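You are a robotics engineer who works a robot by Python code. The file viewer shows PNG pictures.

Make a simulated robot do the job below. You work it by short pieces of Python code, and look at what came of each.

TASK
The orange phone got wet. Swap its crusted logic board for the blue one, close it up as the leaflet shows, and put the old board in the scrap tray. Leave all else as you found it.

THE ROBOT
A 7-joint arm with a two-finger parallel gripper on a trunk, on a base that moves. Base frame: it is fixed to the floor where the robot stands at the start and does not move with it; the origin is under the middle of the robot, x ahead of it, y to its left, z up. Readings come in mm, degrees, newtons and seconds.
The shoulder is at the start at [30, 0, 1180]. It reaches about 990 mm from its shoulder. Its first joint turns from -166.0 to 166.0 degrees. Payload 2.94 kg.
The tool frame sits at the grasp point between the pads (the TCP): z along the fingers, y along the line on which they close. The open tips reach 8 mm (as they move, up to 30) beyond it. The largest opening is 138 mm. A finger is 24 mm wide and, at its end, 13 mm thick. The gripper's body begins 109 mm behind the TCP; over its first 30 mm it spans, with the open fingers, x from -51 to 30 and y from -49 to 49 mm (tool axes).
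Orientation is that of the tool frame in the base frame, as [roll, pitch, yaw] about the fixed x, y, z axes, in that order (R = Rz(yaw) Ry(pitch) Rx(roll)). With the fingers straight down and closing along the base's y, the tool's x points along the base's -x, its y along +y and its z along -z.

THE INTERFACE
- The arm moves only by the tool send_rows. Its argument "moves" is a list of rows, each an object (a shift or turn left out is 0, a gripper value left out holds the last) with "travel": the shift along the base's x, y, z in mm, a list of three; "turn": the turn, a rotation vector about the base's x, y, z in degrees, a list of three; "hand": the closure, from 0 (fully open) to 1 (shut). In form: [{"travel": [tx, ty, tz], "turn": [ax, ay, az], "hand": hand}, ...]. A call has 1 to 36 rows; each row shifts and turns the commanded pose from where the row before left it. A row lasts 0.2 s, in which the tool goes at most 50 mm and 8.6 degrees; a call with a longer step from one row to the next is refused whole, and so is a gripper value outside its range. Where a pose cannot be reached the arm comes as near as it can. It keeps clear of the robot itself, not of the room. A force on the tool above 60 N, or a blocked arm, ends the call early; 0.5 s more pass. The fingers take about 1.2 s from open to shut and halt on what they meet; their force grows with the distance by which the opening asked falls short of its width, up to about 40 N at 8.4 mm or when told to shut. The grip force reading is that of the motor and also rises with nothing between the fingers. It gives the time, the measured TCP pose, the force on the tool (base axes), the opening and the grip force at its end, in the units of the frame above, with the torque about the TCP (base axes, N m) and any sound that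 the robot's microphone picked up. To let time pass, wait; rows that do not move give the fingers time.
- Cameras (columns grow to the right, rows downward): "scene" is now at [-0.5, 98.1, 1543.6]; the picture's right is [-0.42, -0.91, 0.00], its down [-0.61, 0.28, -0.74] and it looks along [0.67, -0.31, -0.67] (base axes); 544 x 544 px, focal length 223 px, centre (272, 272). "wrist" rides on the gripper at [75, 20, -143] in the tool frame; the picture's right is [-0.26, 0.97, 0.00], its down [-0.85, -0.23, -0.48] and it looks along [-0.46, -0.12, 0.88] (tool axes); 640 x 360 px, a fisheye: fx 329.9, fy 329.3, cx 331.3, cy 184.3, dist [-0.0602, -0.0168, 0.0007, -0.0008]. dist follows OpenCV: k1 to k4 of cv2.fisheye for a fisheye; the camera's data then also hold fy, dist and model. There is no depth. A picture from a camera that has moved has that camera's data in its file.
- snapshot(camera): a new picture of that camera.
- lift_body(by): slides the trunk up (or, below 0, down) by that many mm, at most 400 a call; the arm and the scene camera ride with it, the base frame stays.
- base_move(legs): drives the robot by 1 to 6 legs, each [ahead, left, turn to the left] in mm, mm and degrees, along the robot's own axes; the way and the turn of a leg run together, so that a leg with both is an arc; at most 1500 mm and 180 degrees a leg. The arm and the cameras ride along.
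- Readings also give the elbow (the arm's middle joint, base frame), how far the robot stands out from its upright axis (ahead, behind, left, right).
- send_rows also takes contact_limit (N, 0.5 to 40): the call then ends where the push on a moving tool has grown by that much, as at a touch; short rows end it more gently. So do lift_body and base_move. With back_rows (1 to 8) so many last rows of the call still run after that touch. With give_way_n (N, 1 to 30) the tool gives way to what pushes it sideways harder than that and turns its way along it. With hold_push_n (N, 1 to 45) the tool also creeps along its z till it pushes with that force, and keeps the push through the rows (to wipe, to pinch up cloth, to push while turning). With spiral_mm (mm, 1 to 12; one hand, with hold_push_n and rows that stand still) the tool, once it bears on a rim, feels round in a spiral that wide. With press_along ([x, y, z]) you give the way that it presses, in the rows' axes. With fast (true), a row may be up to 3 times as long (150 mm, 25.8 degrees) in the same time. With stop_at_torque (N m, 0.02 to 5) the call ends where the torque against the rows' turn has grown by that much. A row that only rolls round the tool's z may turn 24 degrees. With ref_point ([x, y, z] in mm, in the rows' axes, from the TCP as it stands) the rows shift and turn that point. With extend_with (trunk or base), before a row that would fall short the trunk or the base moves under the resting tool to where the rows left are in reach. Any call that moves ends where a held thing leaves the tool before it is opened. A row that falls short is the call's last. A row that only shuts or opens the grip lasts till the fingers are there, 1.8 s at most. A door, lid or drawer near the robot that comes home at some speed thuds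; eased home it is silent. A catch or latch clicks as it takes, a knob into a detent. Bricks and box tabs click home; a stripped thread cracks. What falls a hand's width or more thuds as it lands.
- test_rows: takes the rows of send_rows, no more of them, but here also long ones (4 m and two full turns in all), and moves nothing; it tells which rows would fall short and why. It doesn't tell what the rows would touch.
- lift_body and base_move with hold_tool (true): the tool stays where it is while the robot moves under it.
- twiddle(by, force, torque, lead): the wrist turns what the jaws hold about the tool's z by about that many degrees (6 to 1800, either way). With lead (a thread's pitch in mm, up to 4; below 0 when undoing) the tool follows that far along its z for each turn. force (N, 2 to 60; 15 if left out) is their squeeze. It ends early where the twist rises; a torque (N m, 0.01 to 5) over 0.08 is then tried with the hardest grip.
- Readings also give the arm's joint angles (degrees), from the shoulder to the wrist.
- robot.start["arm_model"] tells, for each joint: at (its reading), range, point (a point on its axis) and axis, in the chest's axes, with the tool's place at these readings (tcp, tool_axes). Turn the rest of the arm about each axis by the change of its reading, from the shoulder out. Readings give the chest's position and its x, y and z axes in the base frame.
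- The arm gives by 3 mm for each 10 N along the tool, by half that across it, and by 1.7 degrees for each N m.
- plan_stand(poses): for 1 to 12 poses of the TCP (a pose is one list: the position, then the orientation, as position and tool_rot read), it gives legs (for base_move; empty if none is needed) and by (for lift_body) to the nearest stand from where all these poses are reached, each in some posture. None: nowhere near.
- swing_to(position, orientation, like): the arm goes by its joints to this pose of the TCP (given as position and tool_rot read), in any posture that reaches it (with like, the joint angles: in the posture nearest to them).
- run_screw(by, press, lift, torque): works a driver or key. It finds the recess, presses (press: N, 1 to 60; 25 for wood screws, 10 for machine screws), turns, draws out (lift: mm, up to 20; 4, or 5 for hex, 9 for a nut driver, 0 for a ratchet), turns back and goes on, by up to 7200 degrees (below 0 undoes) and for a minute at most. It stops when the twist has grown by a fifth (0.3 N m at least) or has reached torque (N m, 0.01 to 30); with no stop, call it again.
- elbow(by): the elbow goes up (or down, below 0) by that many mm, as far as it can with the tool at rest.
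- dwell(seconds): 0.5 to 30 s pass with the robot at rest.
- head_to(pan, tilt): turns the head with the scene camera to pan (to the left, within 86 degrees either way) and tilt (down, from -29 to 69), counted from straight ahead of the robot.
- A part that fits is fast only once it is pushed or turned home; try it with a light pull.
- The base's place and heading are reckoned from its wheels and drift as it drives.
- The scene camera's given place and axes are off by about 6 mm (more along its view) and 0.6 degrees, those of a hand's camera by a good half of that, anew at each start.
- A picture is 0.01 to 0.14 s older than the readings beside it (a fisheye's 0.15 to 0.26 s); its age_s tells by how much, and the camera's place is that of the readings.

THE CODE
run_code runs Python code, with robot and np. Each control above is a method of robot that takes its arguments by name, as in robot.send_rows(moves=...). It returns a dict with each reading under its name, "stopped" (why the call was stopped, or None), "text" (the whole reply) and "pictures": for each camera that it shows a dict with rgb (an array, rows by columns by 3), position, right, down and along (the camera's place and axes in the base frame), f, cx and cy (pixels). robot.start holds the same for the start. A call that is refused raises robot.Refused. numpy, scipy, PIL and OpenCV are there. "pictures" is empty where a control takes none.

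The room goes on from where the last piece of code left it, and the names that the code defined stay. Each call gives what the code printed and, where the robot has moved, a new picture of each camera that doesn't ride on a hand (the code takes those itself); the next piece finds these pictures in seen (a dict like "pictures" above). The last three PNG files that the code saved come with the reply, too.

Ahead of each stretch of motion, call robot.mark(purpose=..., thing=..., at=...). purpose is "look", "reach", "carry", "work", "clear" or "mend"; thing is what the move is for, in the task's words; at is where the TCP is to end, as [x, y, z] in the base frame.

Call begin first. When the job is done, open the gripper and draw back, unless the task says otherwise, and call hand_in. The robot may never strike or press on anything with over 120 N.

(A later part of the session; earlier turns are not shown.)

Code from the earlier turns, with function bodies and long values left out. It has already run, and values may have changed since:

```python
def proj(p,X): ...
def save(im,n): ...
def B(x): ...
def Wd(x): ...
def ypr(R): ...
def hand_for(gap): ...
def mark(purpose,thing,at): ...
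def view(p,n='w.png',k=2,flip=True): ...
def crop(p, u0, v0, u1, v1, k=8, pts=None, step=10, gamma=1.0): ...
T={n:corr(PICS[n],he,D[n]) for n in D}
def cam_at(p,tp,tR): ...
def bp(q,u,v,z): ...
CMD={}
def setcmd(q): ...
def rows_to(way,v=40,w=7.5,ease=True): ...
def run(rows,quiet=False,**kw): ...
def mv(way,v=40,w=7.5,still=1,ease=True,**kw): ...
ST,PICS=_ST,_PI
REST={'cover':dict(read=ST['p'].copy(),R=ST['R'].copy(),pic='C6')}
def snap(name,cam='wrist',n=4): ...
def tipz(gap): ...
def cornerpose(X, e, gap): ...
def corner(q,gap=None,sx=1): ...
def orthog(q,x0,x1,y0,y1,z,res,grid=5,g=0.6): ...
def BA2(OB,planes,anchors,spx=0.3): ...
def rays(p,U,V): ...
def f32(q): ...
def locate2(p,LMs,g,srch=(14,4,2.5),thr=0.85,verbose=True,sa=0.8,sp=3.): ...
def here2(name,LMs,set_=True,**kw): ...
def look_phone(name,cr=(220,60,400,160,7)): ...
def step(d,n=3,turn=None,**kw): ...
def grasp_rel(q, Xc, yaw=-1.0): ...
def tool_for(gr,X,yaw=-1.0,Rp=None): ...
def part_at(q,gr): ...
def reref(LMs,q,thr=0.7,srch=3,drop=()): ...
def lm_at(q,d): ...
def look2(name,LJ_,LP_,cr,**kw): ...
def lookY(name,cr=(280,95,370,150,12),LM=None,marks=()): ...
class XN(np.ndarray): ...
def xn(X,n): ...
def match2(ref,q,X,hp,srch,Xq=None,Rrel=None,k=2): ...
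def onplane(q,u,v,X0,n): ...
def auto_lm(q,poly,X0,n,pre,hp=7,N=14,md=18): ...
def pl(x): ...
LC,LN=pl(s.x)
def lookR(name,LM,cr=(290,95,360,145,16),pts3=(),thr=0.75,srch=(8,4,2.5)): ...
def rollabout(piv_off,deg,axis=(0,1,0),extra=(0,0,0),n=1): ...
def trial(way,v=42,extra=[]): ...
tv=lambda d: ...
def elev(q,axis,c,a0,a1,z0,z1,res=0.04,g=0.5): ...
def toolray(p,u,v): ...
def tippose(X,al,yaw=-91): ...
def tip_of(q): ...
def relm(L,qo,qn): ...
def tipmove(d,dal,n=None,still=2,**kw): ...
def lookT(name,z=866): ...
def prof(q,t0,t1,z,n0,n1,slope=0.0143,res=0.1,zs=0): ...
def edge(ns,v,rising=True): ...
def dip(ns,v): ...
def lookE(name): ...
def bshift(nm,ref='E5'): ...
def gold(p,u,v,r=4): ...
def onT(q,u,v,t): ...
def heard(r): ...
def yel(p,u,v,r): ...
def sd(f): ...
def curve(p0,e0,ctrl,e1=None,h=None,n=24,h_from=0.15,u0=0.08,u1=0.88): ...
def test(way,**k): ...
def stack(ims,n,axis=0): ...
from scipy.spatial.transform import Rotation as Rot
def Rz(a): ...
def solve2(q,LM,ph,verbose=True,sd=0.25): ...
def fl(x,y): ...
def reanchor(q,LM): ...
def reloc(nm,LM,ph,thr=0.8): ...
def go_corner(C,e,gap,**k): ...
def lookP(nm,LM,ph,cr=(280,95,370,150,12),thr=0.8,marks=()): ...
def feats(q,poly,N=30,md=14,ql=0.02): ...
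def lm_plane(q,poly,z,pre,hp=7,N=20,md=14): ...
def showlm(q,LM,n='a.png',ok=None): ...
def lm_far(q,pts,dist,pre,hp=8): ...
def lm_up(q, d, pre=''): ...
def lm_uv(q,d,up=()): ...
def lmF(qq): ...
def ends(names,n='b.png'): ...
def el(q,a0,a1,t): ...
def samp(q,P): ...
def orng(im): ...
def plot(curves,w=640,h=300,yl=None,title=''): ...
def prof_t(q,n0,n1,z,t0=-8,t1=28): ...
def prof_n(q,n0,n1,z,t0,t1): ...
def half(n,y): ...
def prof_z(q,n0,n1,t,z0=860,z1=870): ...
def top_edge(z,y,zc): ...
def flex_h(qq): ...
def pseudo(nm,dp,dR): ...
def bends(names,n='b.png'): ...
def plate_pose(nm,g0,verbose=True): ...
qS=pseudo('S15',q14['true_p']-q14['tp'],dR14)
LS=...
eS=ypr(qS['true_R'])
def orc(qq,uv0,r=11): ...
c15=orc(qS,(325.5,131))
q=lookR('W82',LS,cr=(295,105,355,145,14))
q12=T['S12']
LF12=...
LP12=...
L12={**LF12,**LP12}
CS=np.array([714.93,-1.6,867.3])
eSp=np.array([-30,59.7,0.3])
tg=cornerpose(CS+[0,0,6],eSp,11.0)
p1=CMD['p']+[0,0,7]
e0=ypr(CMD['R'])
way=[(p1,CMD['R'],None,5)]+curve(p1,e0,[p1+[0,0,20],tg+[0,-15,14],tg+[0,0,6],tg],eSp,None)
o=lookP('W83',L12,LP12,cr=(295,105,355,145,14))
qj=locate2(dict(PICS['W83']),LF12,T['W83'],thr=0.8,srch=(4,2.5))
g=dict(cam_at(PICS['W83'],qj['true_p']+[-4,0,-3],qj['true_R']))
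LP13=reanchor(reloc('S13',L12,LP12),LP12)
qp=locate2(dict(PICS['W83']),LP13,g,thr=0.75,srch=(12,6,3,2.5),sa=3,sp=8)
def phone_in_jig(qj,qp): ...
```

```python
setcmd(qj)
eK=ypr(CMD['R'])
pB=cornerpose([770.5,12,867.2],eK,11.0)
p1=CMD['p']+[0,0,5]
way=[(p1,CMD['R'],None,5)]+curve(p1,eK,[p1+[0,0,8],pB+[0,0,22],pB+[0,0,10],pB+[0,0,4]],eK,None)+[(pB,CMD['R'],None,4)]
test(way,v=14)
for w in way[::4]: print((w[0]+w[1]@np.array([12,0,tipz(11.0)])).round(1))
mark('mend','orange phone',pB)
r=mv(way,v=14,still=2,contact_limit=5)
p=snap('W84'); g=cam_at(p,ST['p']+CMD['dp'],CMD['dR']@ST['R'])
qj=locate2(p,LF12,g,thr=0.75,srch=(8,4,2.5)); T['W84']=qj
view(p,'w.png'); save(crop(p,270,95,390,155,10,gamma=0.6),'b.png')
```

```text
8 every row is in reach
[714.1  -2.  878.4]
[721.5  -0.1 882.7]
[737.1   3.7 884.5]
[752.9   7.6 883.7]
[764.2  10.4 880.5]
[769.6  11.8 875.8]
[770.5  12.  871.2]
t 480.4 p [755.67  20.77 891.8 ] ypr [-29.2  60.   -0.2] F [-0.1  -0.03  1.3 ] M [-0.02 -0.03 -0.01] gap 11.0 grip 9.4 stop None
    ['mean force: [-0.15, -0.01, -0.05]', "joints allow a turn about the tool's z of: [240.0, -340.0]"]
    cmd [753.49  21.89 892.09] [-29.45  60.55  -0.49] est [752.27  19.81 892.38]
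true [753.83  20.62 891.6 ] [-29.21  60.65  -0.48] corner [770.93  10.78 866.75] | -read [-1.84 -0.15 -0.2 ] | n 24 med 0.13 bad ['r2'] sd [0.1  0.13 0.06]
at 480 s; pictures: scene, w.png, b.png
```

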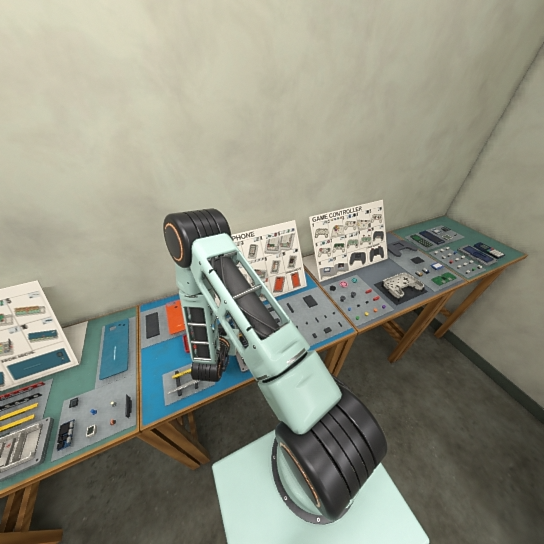

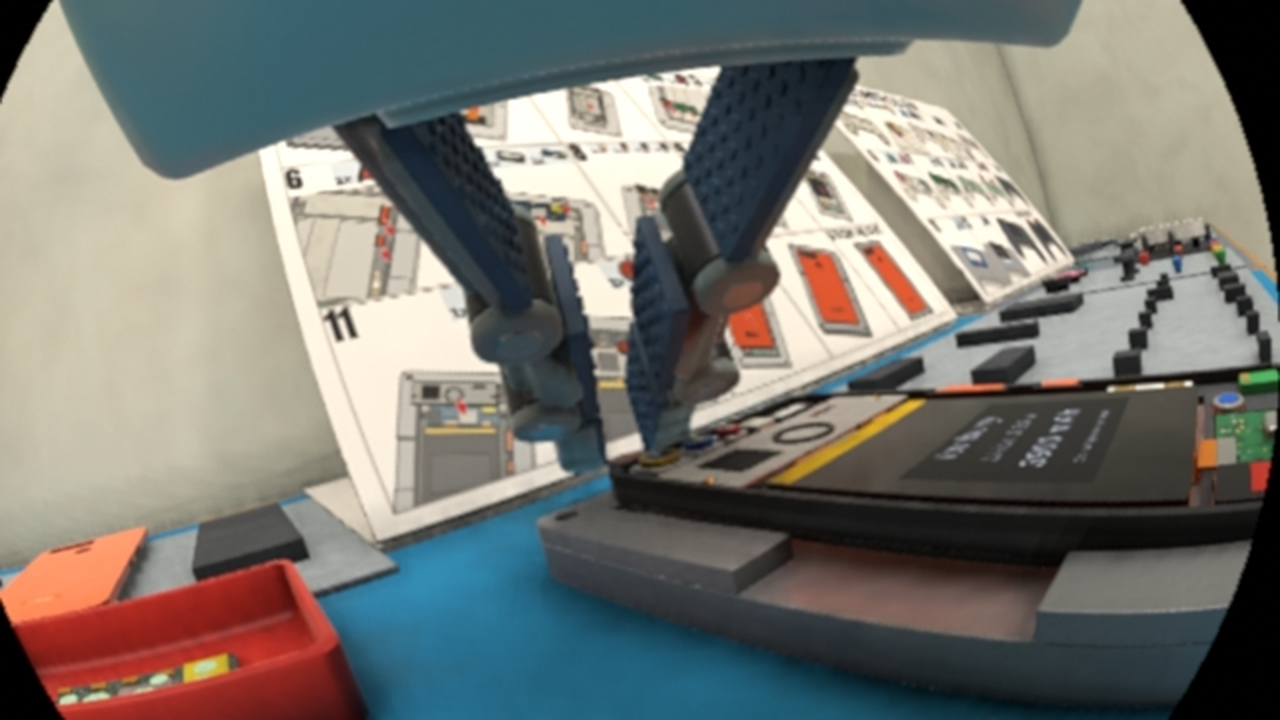

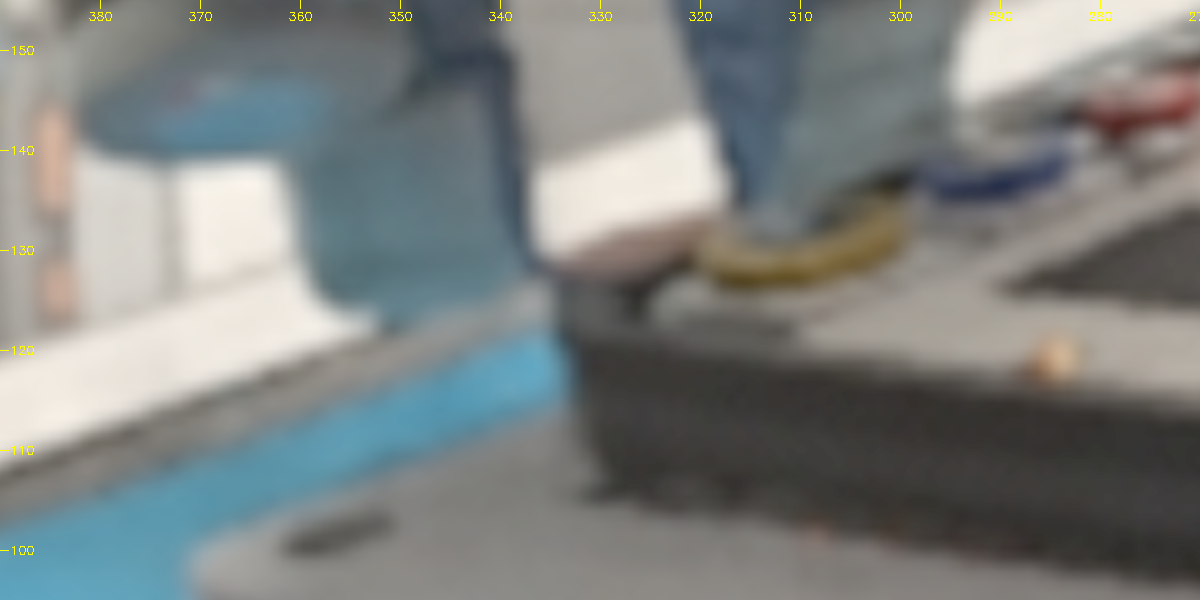

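```python
p=snap('W85'); save(p['rgb'],'a.png')
s=snap('SC85','scene'); 
import cv2
im=cv2.resize(s['rgb'],None,fx=2,fy=2,interpolation=cv2.INTER_CUBIC); save(im,'c.png')
qj=lookR('W85',LF12,cr=(220,40,460,175,5))
print(corner(qj,11.0), qj['true_p'])
try:
    qp=locate2(PICS['W85'],LP12,qj,thr=0.7,srch=(12,8,4))
    phone_in_jig(qj,qp)
except Exception as e: print(e)
print(ST['r']['text'])
```

```text
true [753.83  20.62 891.61] [-29.21  60.65  -0.48] corner [770.92  10.78 866.75] | -read [-1.85 -0.15 -0.19] | n 24 med 0.14 bad ['r2'] sd [0.11 0.13 0.06]
[770.92  10.78 866.75] [753.83  20.62 891.61]
true [750.49  20.05 886.47] [-27.46  59.36  -2.58] corner [766.86  10.06 861.19] | -read [-5.18 -0.71 -5.33] | n 8 med 0.36 bad ['fc'] sd [0.31 0.49 0.18]
rot zyx [ 0.07 -1.64  0.31]
FL [4.07 0.7  5.07]
FR [4.17 0.7  4.64]
NL [4.13 0.53 0.72]
NR [4.23 0.53 0.29]
ring [3.94 0.63 3.98]
time_s: 480.4
position: [736.8, -169.1, 891.8]
tool_rot: [-179.8, 60.0, 136.3]
wrist_force: [-0.1, 0.0, 1.3]
mean force: [-0.15, -0.01, -0.05]
moment: [-0.03, -0.02, -0.01]
finger_gap: 11.0
gripper_force: 9.4
joint angles: [-11.5, 61.5, 13.8, 130.0, 48.7, -76.1, -0.2]
elbow: [604.7, -77.9, 1371.8]
joints allow a turn about the tool's z of: [240.0, -340.0]
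trunk travel left (down, up): [-448.0, 5.0]
robot x, y, heading: [243.8, -55.5, -14.7]
stands out: [542.0, 283.0, 283.0, 283.0]
chest position: [242.6, -59.2, 1227.1]
chest axes: [[0.9674, -0.2533, 0.0], [0.2533, 0.9674, 0.0], [0.0, 0.0, 1.0]]
head pan, tilt: [-24.9, 42.4]
at 480 s; pictures: a.png, c.png, b.png
```

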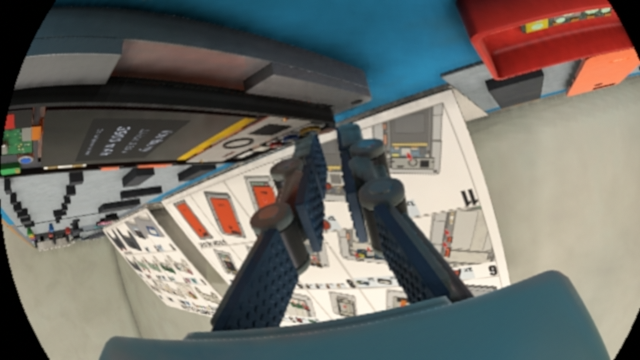

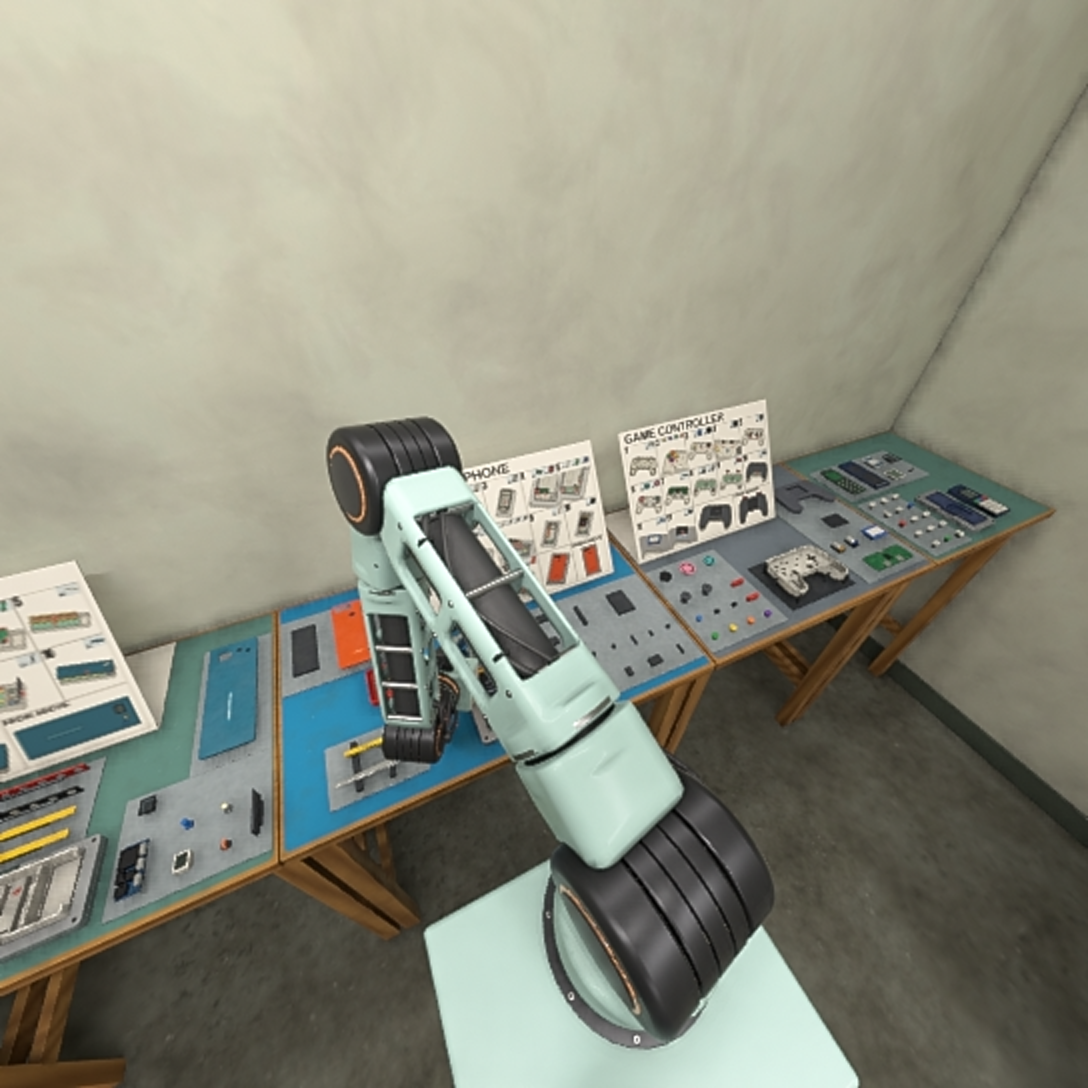

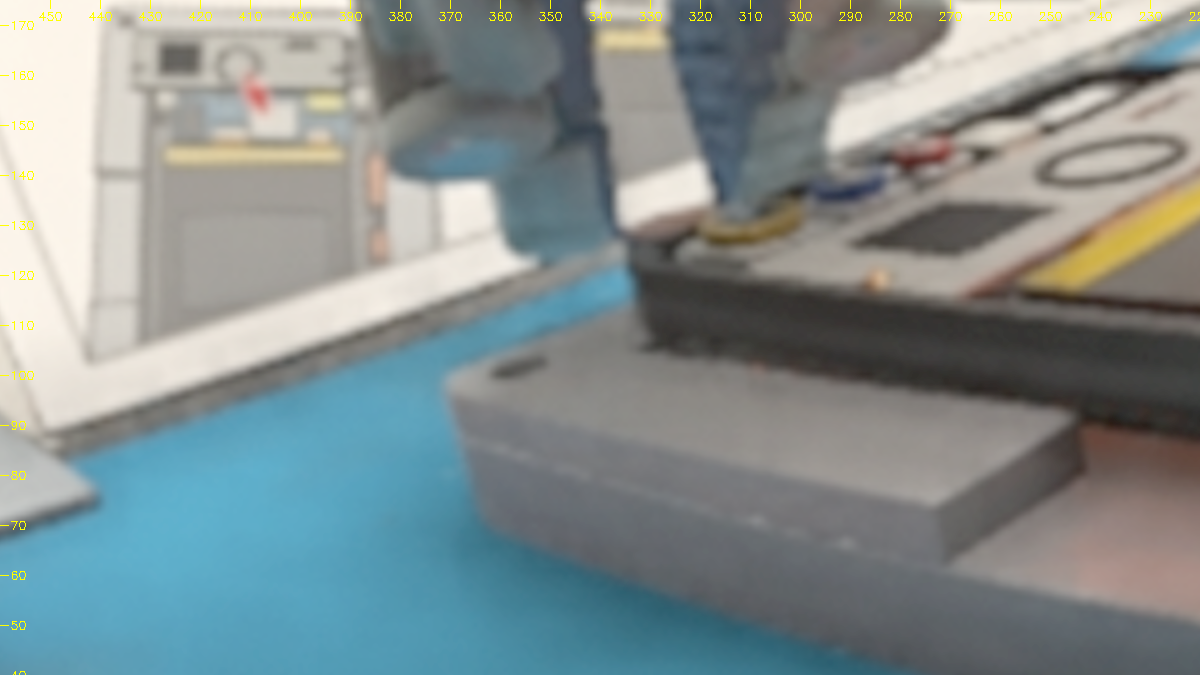

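```python
setcmd(qj)
print(CMD['p'])
mark('mend','orange phone',CMD['p']+np.array([-10,0,0]))
r=run([tv([-1.5,0,0]) for _ in range(6)]+[{},{}],contact_limit=6)
print(heard(r))
qj=lookR('W86',LF12,cr=(220,40,460,175,5))
qp=locate2(PICS['W86'],LP12,qj,thr=0.7,srch=(12,8,4)); phone_in_jig(qj,qp);
```

```text
[753.83  20.62 891.61]
t 482.2 p [745.67  21.49 891.8 ] ypr [-29.2  60.1  -0.2] F [0.24 0.27 1.7 ] M [ 0.   -0.04  0.03] gap 11.0 grip 10.3 stop None
    ['mean force: [0.4, 0.01, 1.6]', "joints allow a turn about the tool's z of: [240.0, -340.0]"]
    cmd [744.83  20.62 891.61] [-29.21  60.65  -0.48] est [743.83  21.34 891.61]
[]
true [744.54  21.7  892.2 ] [-29.18  60.72  -0.51] corner [761.66  11.85 867.37] | -read [-1.13  0.22  0.4 ] | n 26 med 0.17 bad ['r2', 'rb', 'g8'] sd [0.11 0.14 0.06]
true [743.3   21.5  887.97] [-27.59  59.57  -2.16] corner [759.84  11.61 862.75] | -read [-2.37  0.01 -3.83] | n 10 med 0.36 bad ['usb'] sd [0.22 0.67 0.23]
rot zyx [-0.16 -1.4   0.18]
FL [1.96 0.28 4.33]
FR [1.76 0.29 4.08]
NL [2.02 0.71 0.59]
NR [1.81 0.72 0.33]
ring [1.71 0.35 3.45]
at 482 s; pictures: scene, b.png
```

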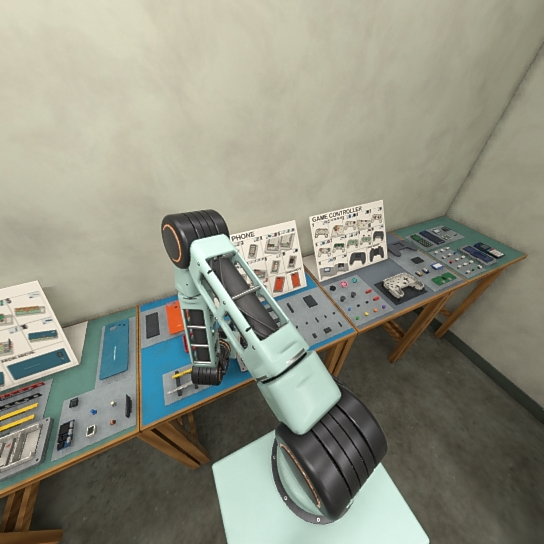

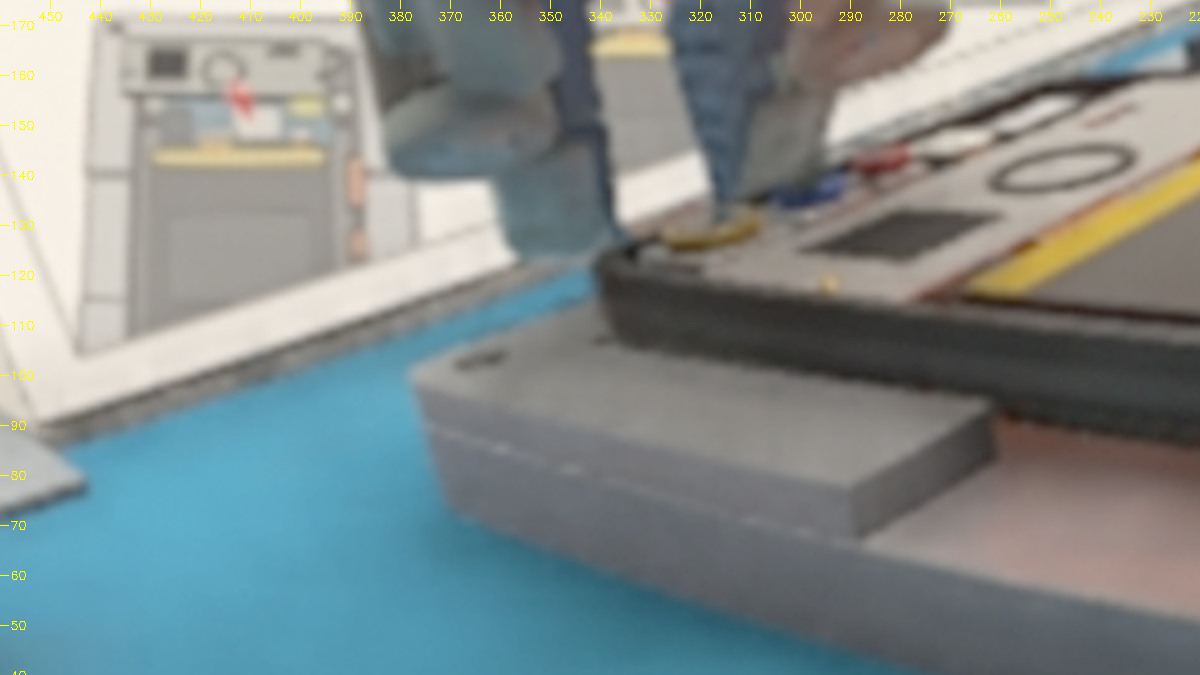

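```python
r=run([tv([-1.0,0,0]) for _ in range(3)]+[{},{}],contact_limit=6)
print(heard(r))
qj=lookR('W87',LF12,cr=(220,40,460,175,5))
qp=locate2(PICS['W87'],LP12,qj,thr=0.7,srch=(12,8,4)); phone_in_jig(qj,qp);
```

```text
t 483.4 p [742.79  21.46 891.9 ] ypr [-29.2  60.   -0.2] F [ 0.51  0.03 -0.7 ] M [-0.01  0.02 -0.02] gap 11.0 grip 10.4 stop None
    ['mean force: [-0.3, 0.1, 0.42]', "joints allow a turn about the tool's z of: [240.0, -340.0]"]
    cmd [741.83  20.62 891.61] [-29.21  60.65  -0.48] est [740.94  21.32 891.71]
[]
true [741.45  21.55 891.82] [-29.22  60.63  -0.46] corner [758.54  11.72 866.95] | -read [-1.34  0.09 -0.08] | n 26 med 0.13 bad ['r2', 'rb'] sd [0.11 0.14 0.06]
true [741.59  20.66 891.46] [-28.93  60.82  -0.85] corner [758.7   10.71 866.66] | -read [-1.2  -0.8  -0.44] | n 12 med 0.27 bad ['usb'] sd [0.2  0.46 0.15]
rot zyx [0.05 0.07 0.26]
FL [-0.19  1.03  0.42]
FR [-0.13  1.03  0.09]
NL [-0.19  0.9   0.61]
NR [-0.13  0.9   0.28]
ring [-0.15  0.97  0.29]
at 483 s; pictures: scene, b.png
```

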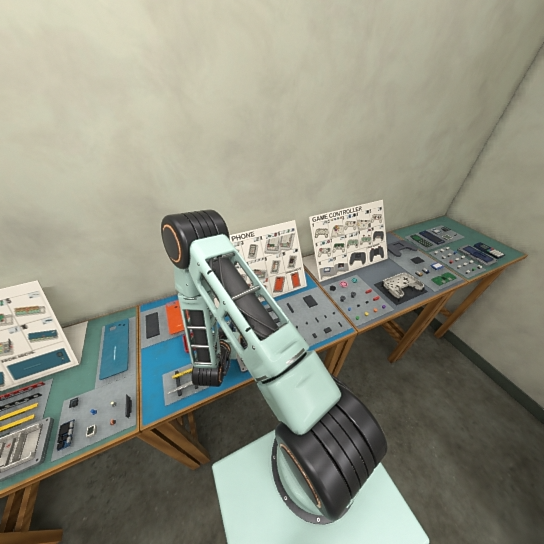

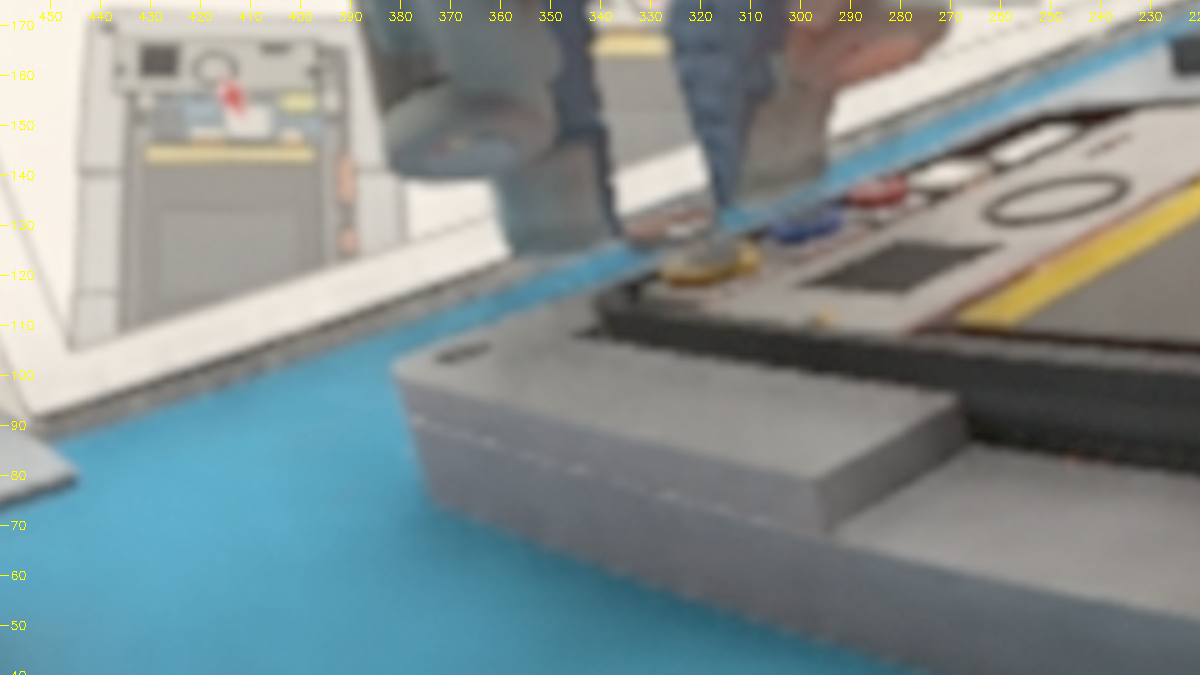

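```python
setcmd(qj)
print(CS,eSp)
e=np.array(eSp,float)
tgt=cornerpose(np.array(CS)+np.array([-0.2,0.6,5.0]),e,11.0)
mark('carry','sensor',cornerpose(CS,e,11.0))
p0=CMD['p'].copy(); e0=ypr(CMD['R'])
way=curve(p0,e0,[p0+[0,0,16],tgt+[4,-1,14],tgt],e,n=16)
r=mv(way,v=60,still=2)
print(heard(r))
o=lookP('W88',L12,LP12,cr=(230,70,410,171,7),marks=[(713.85,-1.2,866.6)])
print(corner(o,11.0),corner(T['W88'],11.0))
phone_in_jig(T['W88'],o);
```

```text
[714.93  -1.6  867.3 ] [-30.   59.7   0.3]
t 484.4 p [701.4   10.14 899.5 ] ypr [-29.9  58.7   0.8] F [ 1.04 -0.04  0.1 ] M [0.01 0.02 0.02] gap 7.9 grip 0.1 stop stopped in row 3: the held thing left the tool; the commanded pose is now the measured one
    ['mean force: [-2.62, 0.4, 1.24]', "joints allow a turn about the tool's z of: [210.0, -330.0]", 'stopped in row 3: the held thing left the tool; the commanded pose is now the measured one']
    cmd [700.06  10.23 899.42] [-29.95  59.33   0.57] est [700.06  10.23 899.42]
[]
phone-frame TCP [700.1   10.35 898.37] [-29.8   59.57   0.39] corner [716.7    1.06 873.28] shift [-0.04 -0.3  -0.1 ] n 53 nph 15 med 0.21 big [('rb', np.float64(0.5)), ('red', np.float64(0.9)), ('red2', np.float64(0.7)), ('bl', np.float64(0.7)), ('pat', np.float64(0.7)), ('ys', np.float64(0.6)), ('nc', np.float64(1.0))]
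[716.9    0.95 873.14] [716.9    0.63 873.13]
rot zyx [-0.11 -0.    0.  ]
FL [ 0.07 -0.38 -0.01]
FR [-0.08 -0.37 -0.01]
NL [ 0.07 -0.08 -0.01]
NR [-0.07 -0.08 -0.01]
ring [-0.01 -0.32 -0.01]
at 484 s; pictures: scene, b.png
```

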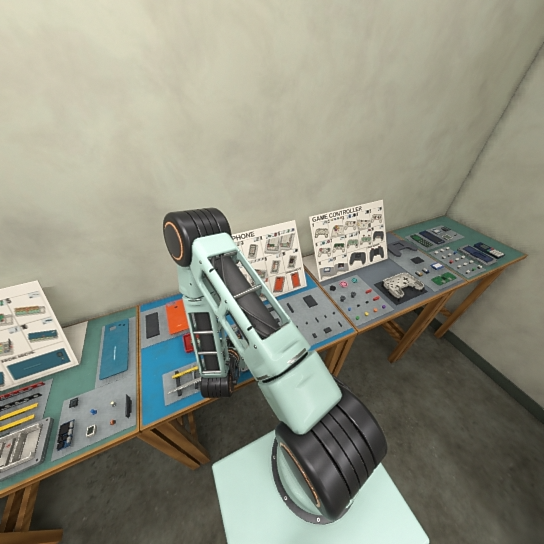

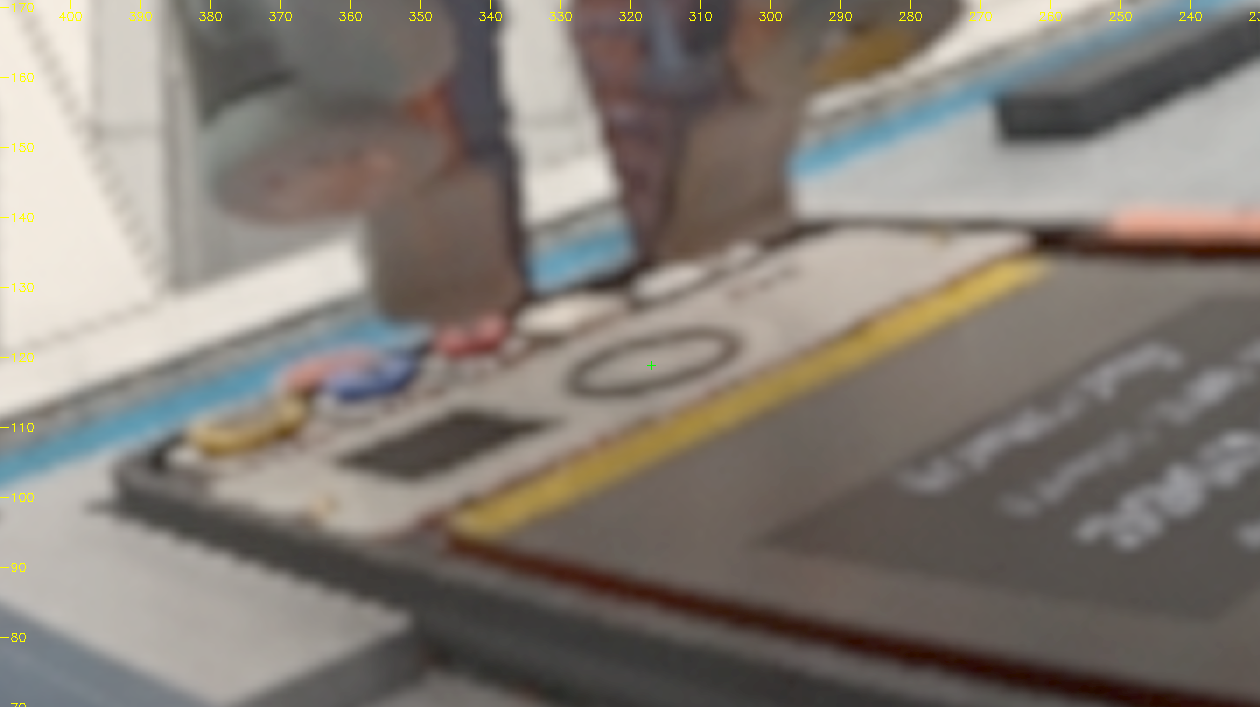

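```python
print(r['text'])
p=snap('W89',n=8); q=T['W88']
save(crop(p,335,98,395,132,20,gamma=0.7),'b.png')
save(crop(PICS['W87'],305,110,350,140,26,gamma=0.7),'a.png')
s=snap('SC89','scene',n=6)
uv=proj(s,Wd(np.array([750,15,866.]))); print(uv)
im=s['rgb'][int(uv[1])-30:int(uv[1])+30,int(uv[0])-40:int(uv[0])+40]
save(cv2.resize(im,None,fx=12,fy=12,interpolation=cv2.INTER_CUBIC),'c.png')
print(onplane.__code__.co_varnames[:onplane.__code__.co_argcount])
```

```text
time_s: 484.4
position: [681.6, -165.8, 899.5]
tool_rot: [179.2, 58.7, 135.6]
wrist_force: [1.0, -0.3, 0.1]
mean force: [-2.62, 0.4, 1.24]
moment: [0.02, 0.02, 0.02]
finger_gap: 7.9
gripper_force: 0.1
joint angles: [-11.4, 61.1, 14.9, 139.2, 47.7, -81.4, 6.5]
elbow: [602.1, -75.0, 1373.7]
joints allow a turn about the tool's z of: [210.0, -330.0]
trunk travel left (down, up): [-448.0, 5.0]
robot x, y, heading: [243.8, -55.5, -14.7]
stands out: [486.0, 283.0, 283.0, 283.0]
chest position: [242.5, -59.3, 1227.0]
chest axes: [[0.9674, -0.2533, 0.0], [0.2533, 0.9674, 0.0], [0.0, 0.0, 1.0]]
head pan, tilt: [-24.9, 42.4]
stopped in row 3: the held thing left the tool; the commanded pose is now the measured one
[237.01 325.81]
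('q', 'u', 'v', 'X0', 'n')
at 484 s; pictures: b.png, a.png, c.png
```

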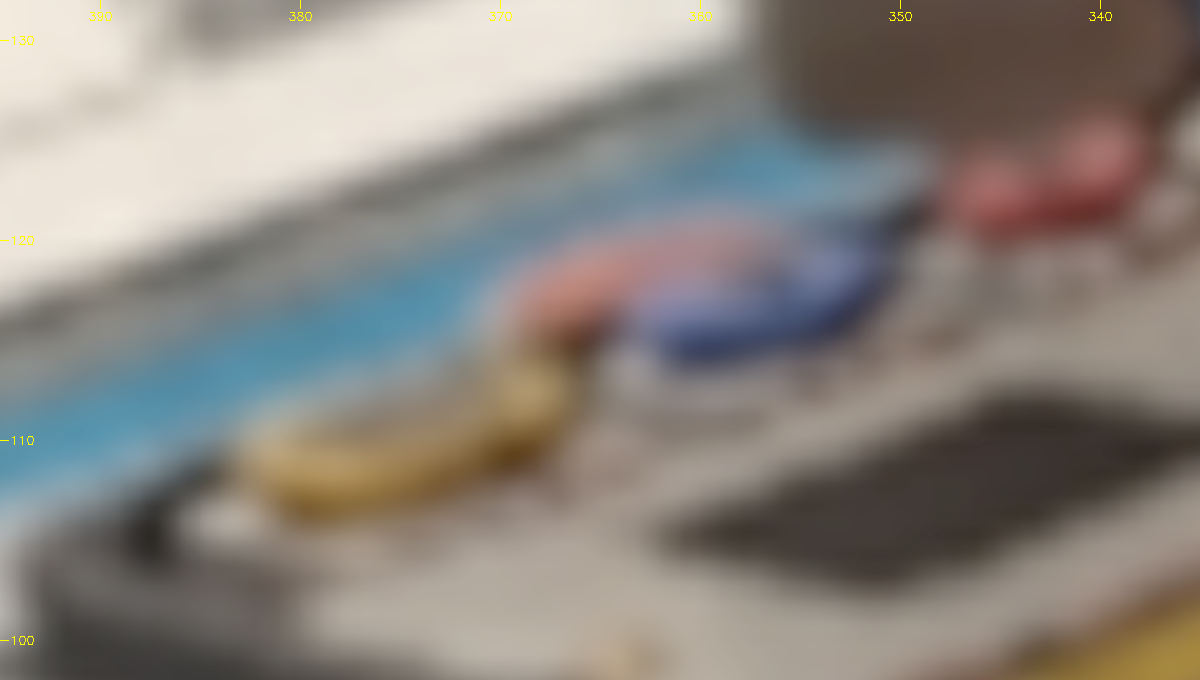

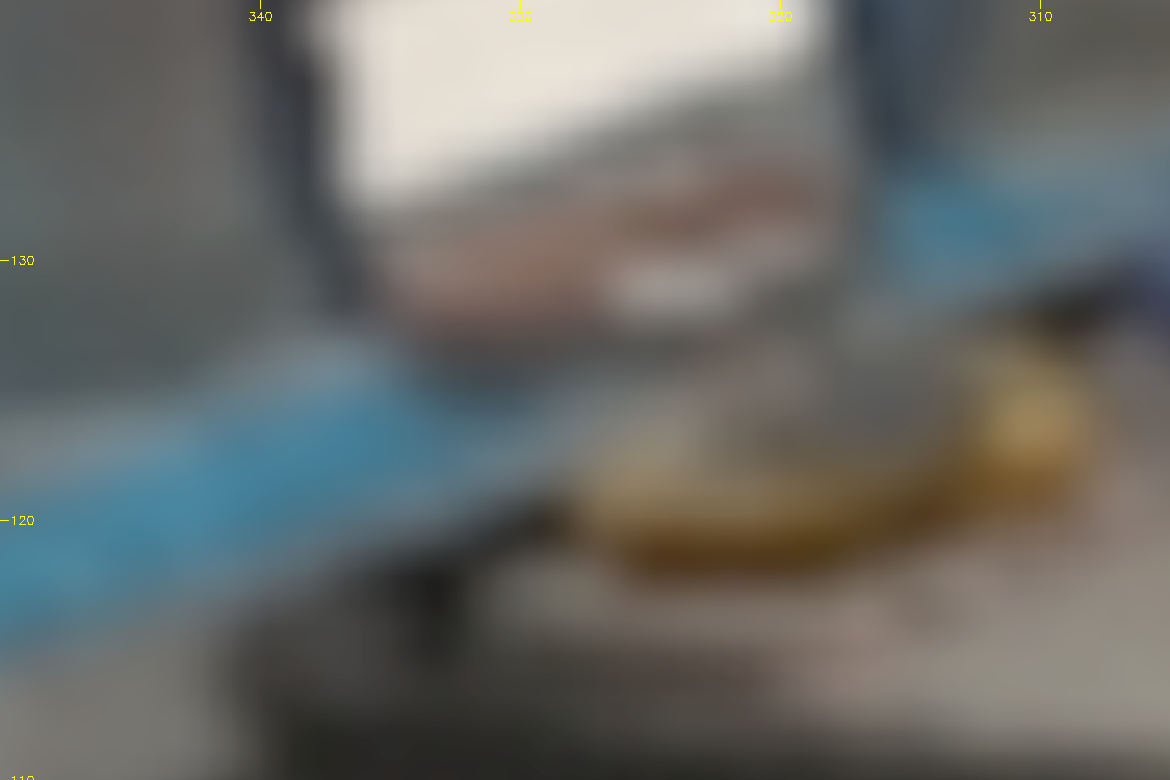

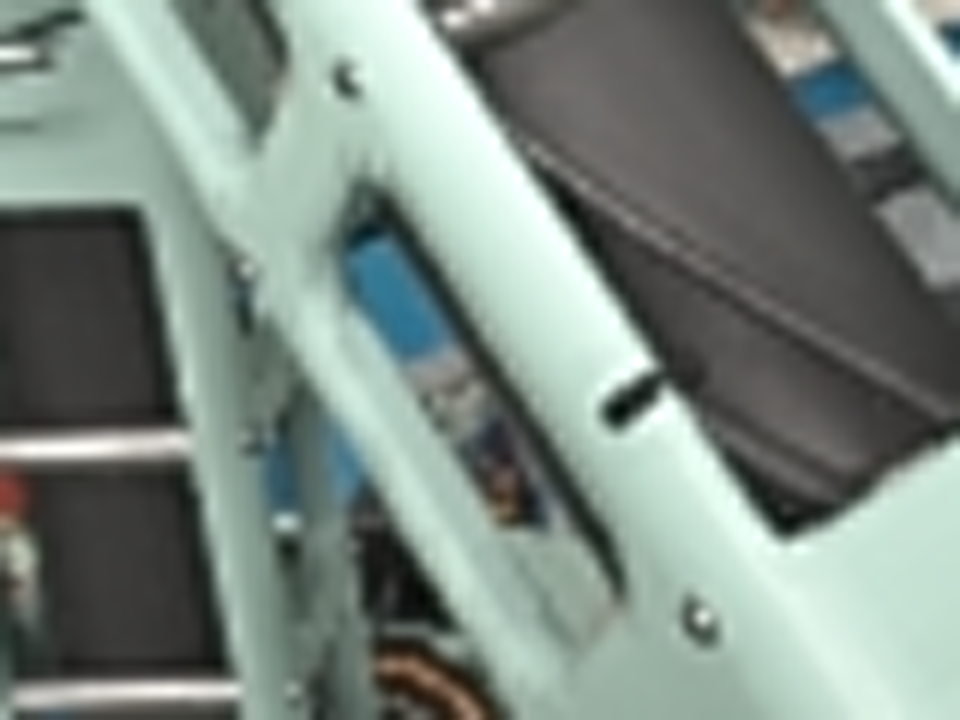

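```python
rows=rows_to(way,v=60) 
print(len(rows))
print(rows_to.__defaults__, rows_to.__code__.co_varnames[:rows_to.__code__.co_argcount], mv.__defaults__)
for z in [863.65,866.3,867.3,868.5,870]:
    print(z,[onplane(q,u,v,np.array([0,0,z]),np.array([0,0,1.])) for u,v in [(362,117.5),(370.5,116),(354,121),(358,121.5)]])
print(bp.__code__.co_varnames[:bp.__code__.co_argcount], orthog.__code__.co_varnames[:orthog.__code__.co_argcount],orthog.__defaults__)
print(B(q['position']))
print([k for k in T.keys()][-60:])
print(REST.keys(), REST.get('sensor'))
```

```text
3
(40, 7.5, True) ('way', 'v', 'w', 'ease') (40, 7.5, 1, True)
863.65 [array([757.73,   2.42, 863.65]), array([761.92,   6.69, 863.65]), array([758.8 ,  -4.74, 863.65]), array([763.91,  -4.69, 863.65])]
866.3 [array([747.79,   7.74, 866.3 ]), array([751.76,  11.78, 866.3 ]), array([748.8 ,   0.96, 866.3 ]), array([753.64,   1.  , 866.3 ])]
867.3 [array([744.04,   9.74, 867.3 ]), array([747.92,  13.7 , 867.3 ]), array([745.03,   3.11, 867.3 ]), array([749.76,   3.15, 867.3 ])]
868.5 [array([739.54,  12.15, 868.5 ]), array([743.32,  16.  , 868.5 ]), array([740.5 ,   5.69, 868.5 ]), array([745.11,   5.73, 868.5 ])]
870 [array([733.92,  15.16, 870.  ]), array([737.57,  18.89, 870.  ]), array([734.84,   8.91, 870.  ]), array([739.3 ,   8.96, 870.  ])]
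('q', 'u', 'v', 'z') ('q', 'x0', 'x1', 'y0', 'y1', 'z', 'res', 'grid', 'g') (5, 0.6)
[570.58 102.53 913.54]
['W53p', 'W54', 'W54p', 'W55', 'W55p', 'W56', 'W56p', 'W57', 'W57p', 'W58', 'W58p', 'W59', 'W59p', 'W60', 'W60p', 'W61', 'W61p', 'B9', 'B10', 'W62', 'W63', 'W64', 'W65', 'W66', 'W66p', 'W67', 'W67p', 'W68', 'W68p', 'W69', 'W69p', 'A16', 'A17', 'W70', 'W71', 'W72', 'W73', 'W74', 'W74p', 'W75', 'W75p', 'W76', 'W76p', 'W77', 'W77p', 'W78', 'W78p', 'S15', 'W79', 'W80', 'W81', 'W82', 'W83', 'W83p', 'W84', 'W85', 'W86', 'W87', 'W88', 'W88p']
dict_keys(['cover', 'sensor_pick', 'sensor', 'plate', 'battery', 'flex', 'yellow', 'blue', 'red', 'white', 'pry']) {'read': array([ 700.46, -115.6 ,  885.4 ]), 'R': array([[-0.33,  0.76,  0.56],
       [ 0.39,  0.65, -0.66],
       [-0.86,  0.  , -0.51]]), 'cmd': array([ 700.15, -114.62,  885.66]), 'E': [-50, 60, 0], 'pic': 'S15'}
at 484 s; pictures: none, as the robot has not moved
```

```python
print([k for k in PICS.keys() if k[0] in 'SLO'])
ims=[]
def cr3(name,X,h=14,s=14,g=0.7):
    q=T[name]; uv=proj(q,Wd(np.array(X,float))); u,v=int(round(uv[0])),int(round(uv[1]))
    return crop(PICS[name],u-int(h*1.4),v-h,u+int(h*1.4),v+h,s,gamma=g)
for nm in [k for k in T if k[0]=='S' and k in PICS]:
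    q=T[nm]
    try:
        print(nm,q['true_p'],ypr(q['true_R']),q.get('gap'))
    except Exception as e: print(nm,e)
```

```text
['L1', 'L2', 'O1', 'O2', 'S1', 'S2', 'S3', 'S4', 'S5', 'S6', 'S7', 'S8', 'SC1', 'S9', 'S10', 'S11', 'S12', 'S13', 'S14', 'S15', 'S16', 'SC2', 'SC3', 'SC85', 'SC89']
S1 [715.15  -2.99 905.65] [-1.86  0.44 -0.52] 22.5
S2 [716.03  -1.18 897.05] [-0.99  0.07 -0.29] 22.5
S3 [716.03  -1.03 897.08] [-0.99  0.09 -0.34] 10.9
S4 [715.99  -1.07 896.6 ] [-0.98  0.1  -0.34] 10.9
S5 [715.87  -0.83 896.94] [-1.04 -0.1  -0.17] 10.1
S6 [715.61  -1.   896.32] [-1.04 -0.07 -0.21] 12.9
S7 [715.68  -0.89 897.41] [-1.03 -0.03 -0.19] 7.8
S8 [715.73  -0.19 901.59] [-1.02 -0.06 -0.2 ] 7.8
S9 [697.43   8.28 900.02] [-30.11  60.47   0.17] 18.2
S10 [697.82   7.63 891.67] [-29.65  60.18  -0.25] 18.2
S11 [698.21   7.99 891.79] [-29.65  60.34  -0.28] 11.3
S12 [698.42   7.93 891.93] [-29.61  60.45  -0.26] 11.3
S13 [697.62   7.71 898.42] [-29.54  60.18  -0.43] 11.3
S14 [ 698.23 -115.31  890.22] [-50.52  59.4    0.54] 11.3
S16 [ 700.24 -114.57  895.89] [-50.42  59.33   0.47] 17.5
S15 [ 700.21 -114.59  885.73] [-50.51  59.4    0.54] 11.3
at 484 s; pictures: none, as the robot has not moved
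```

```python
a=stack([cr3('S1',(713.85,-1.2,868.7),12,16),cr3('S9',(713.85,-1.2,868.7),12,16)],'a.png',1)
b=stack([cr3('S13',corner(T['S13'],11.3),12,16),cr3('W79',corner(T['W79'],11.3)-[0,0,4],12,16)],'b.png',1)
c=stack([cr3('S16',corner(T['S15'],11.3),12,16),cr3('W81',corner(T['W81'],11.3),12,16)],'c.png',1)
for k in ['W79','W80','W81','W82','W83']: print(k,T[k]['true_p'],ypr(T[k]['true_R']),PICS[k]['gap'],corner(T[k],PICS[k]['gap']))
```

```text
W79 [ 699.37 -112.74  892.21] [-50.41  59.06   0.87] 17.8 [ 712.1  -127.42  866.58]
W80 [ 701.08 -116.84  886.77] [-50.98  59.18   0.77] 17.8 [ 713.65 -131.71  861.17]
W81 [ 700.4  -114.69  885.96] [-50.95  59.14   0.79] 17.8 [ 712.98 -129.54  860.35]
W82 [ 699.85 -114.58  886.13] [-50.95  59.13   0.8 ] 11.0 [ 712.18 -129.12  860.76]
W83 [697.06   7.88 898.27] [-29.44  60.55  -0.49] 11.0 [714.07  -2.01 873.38]
at 484 s; pictures: a.png, b.png, c.png
```

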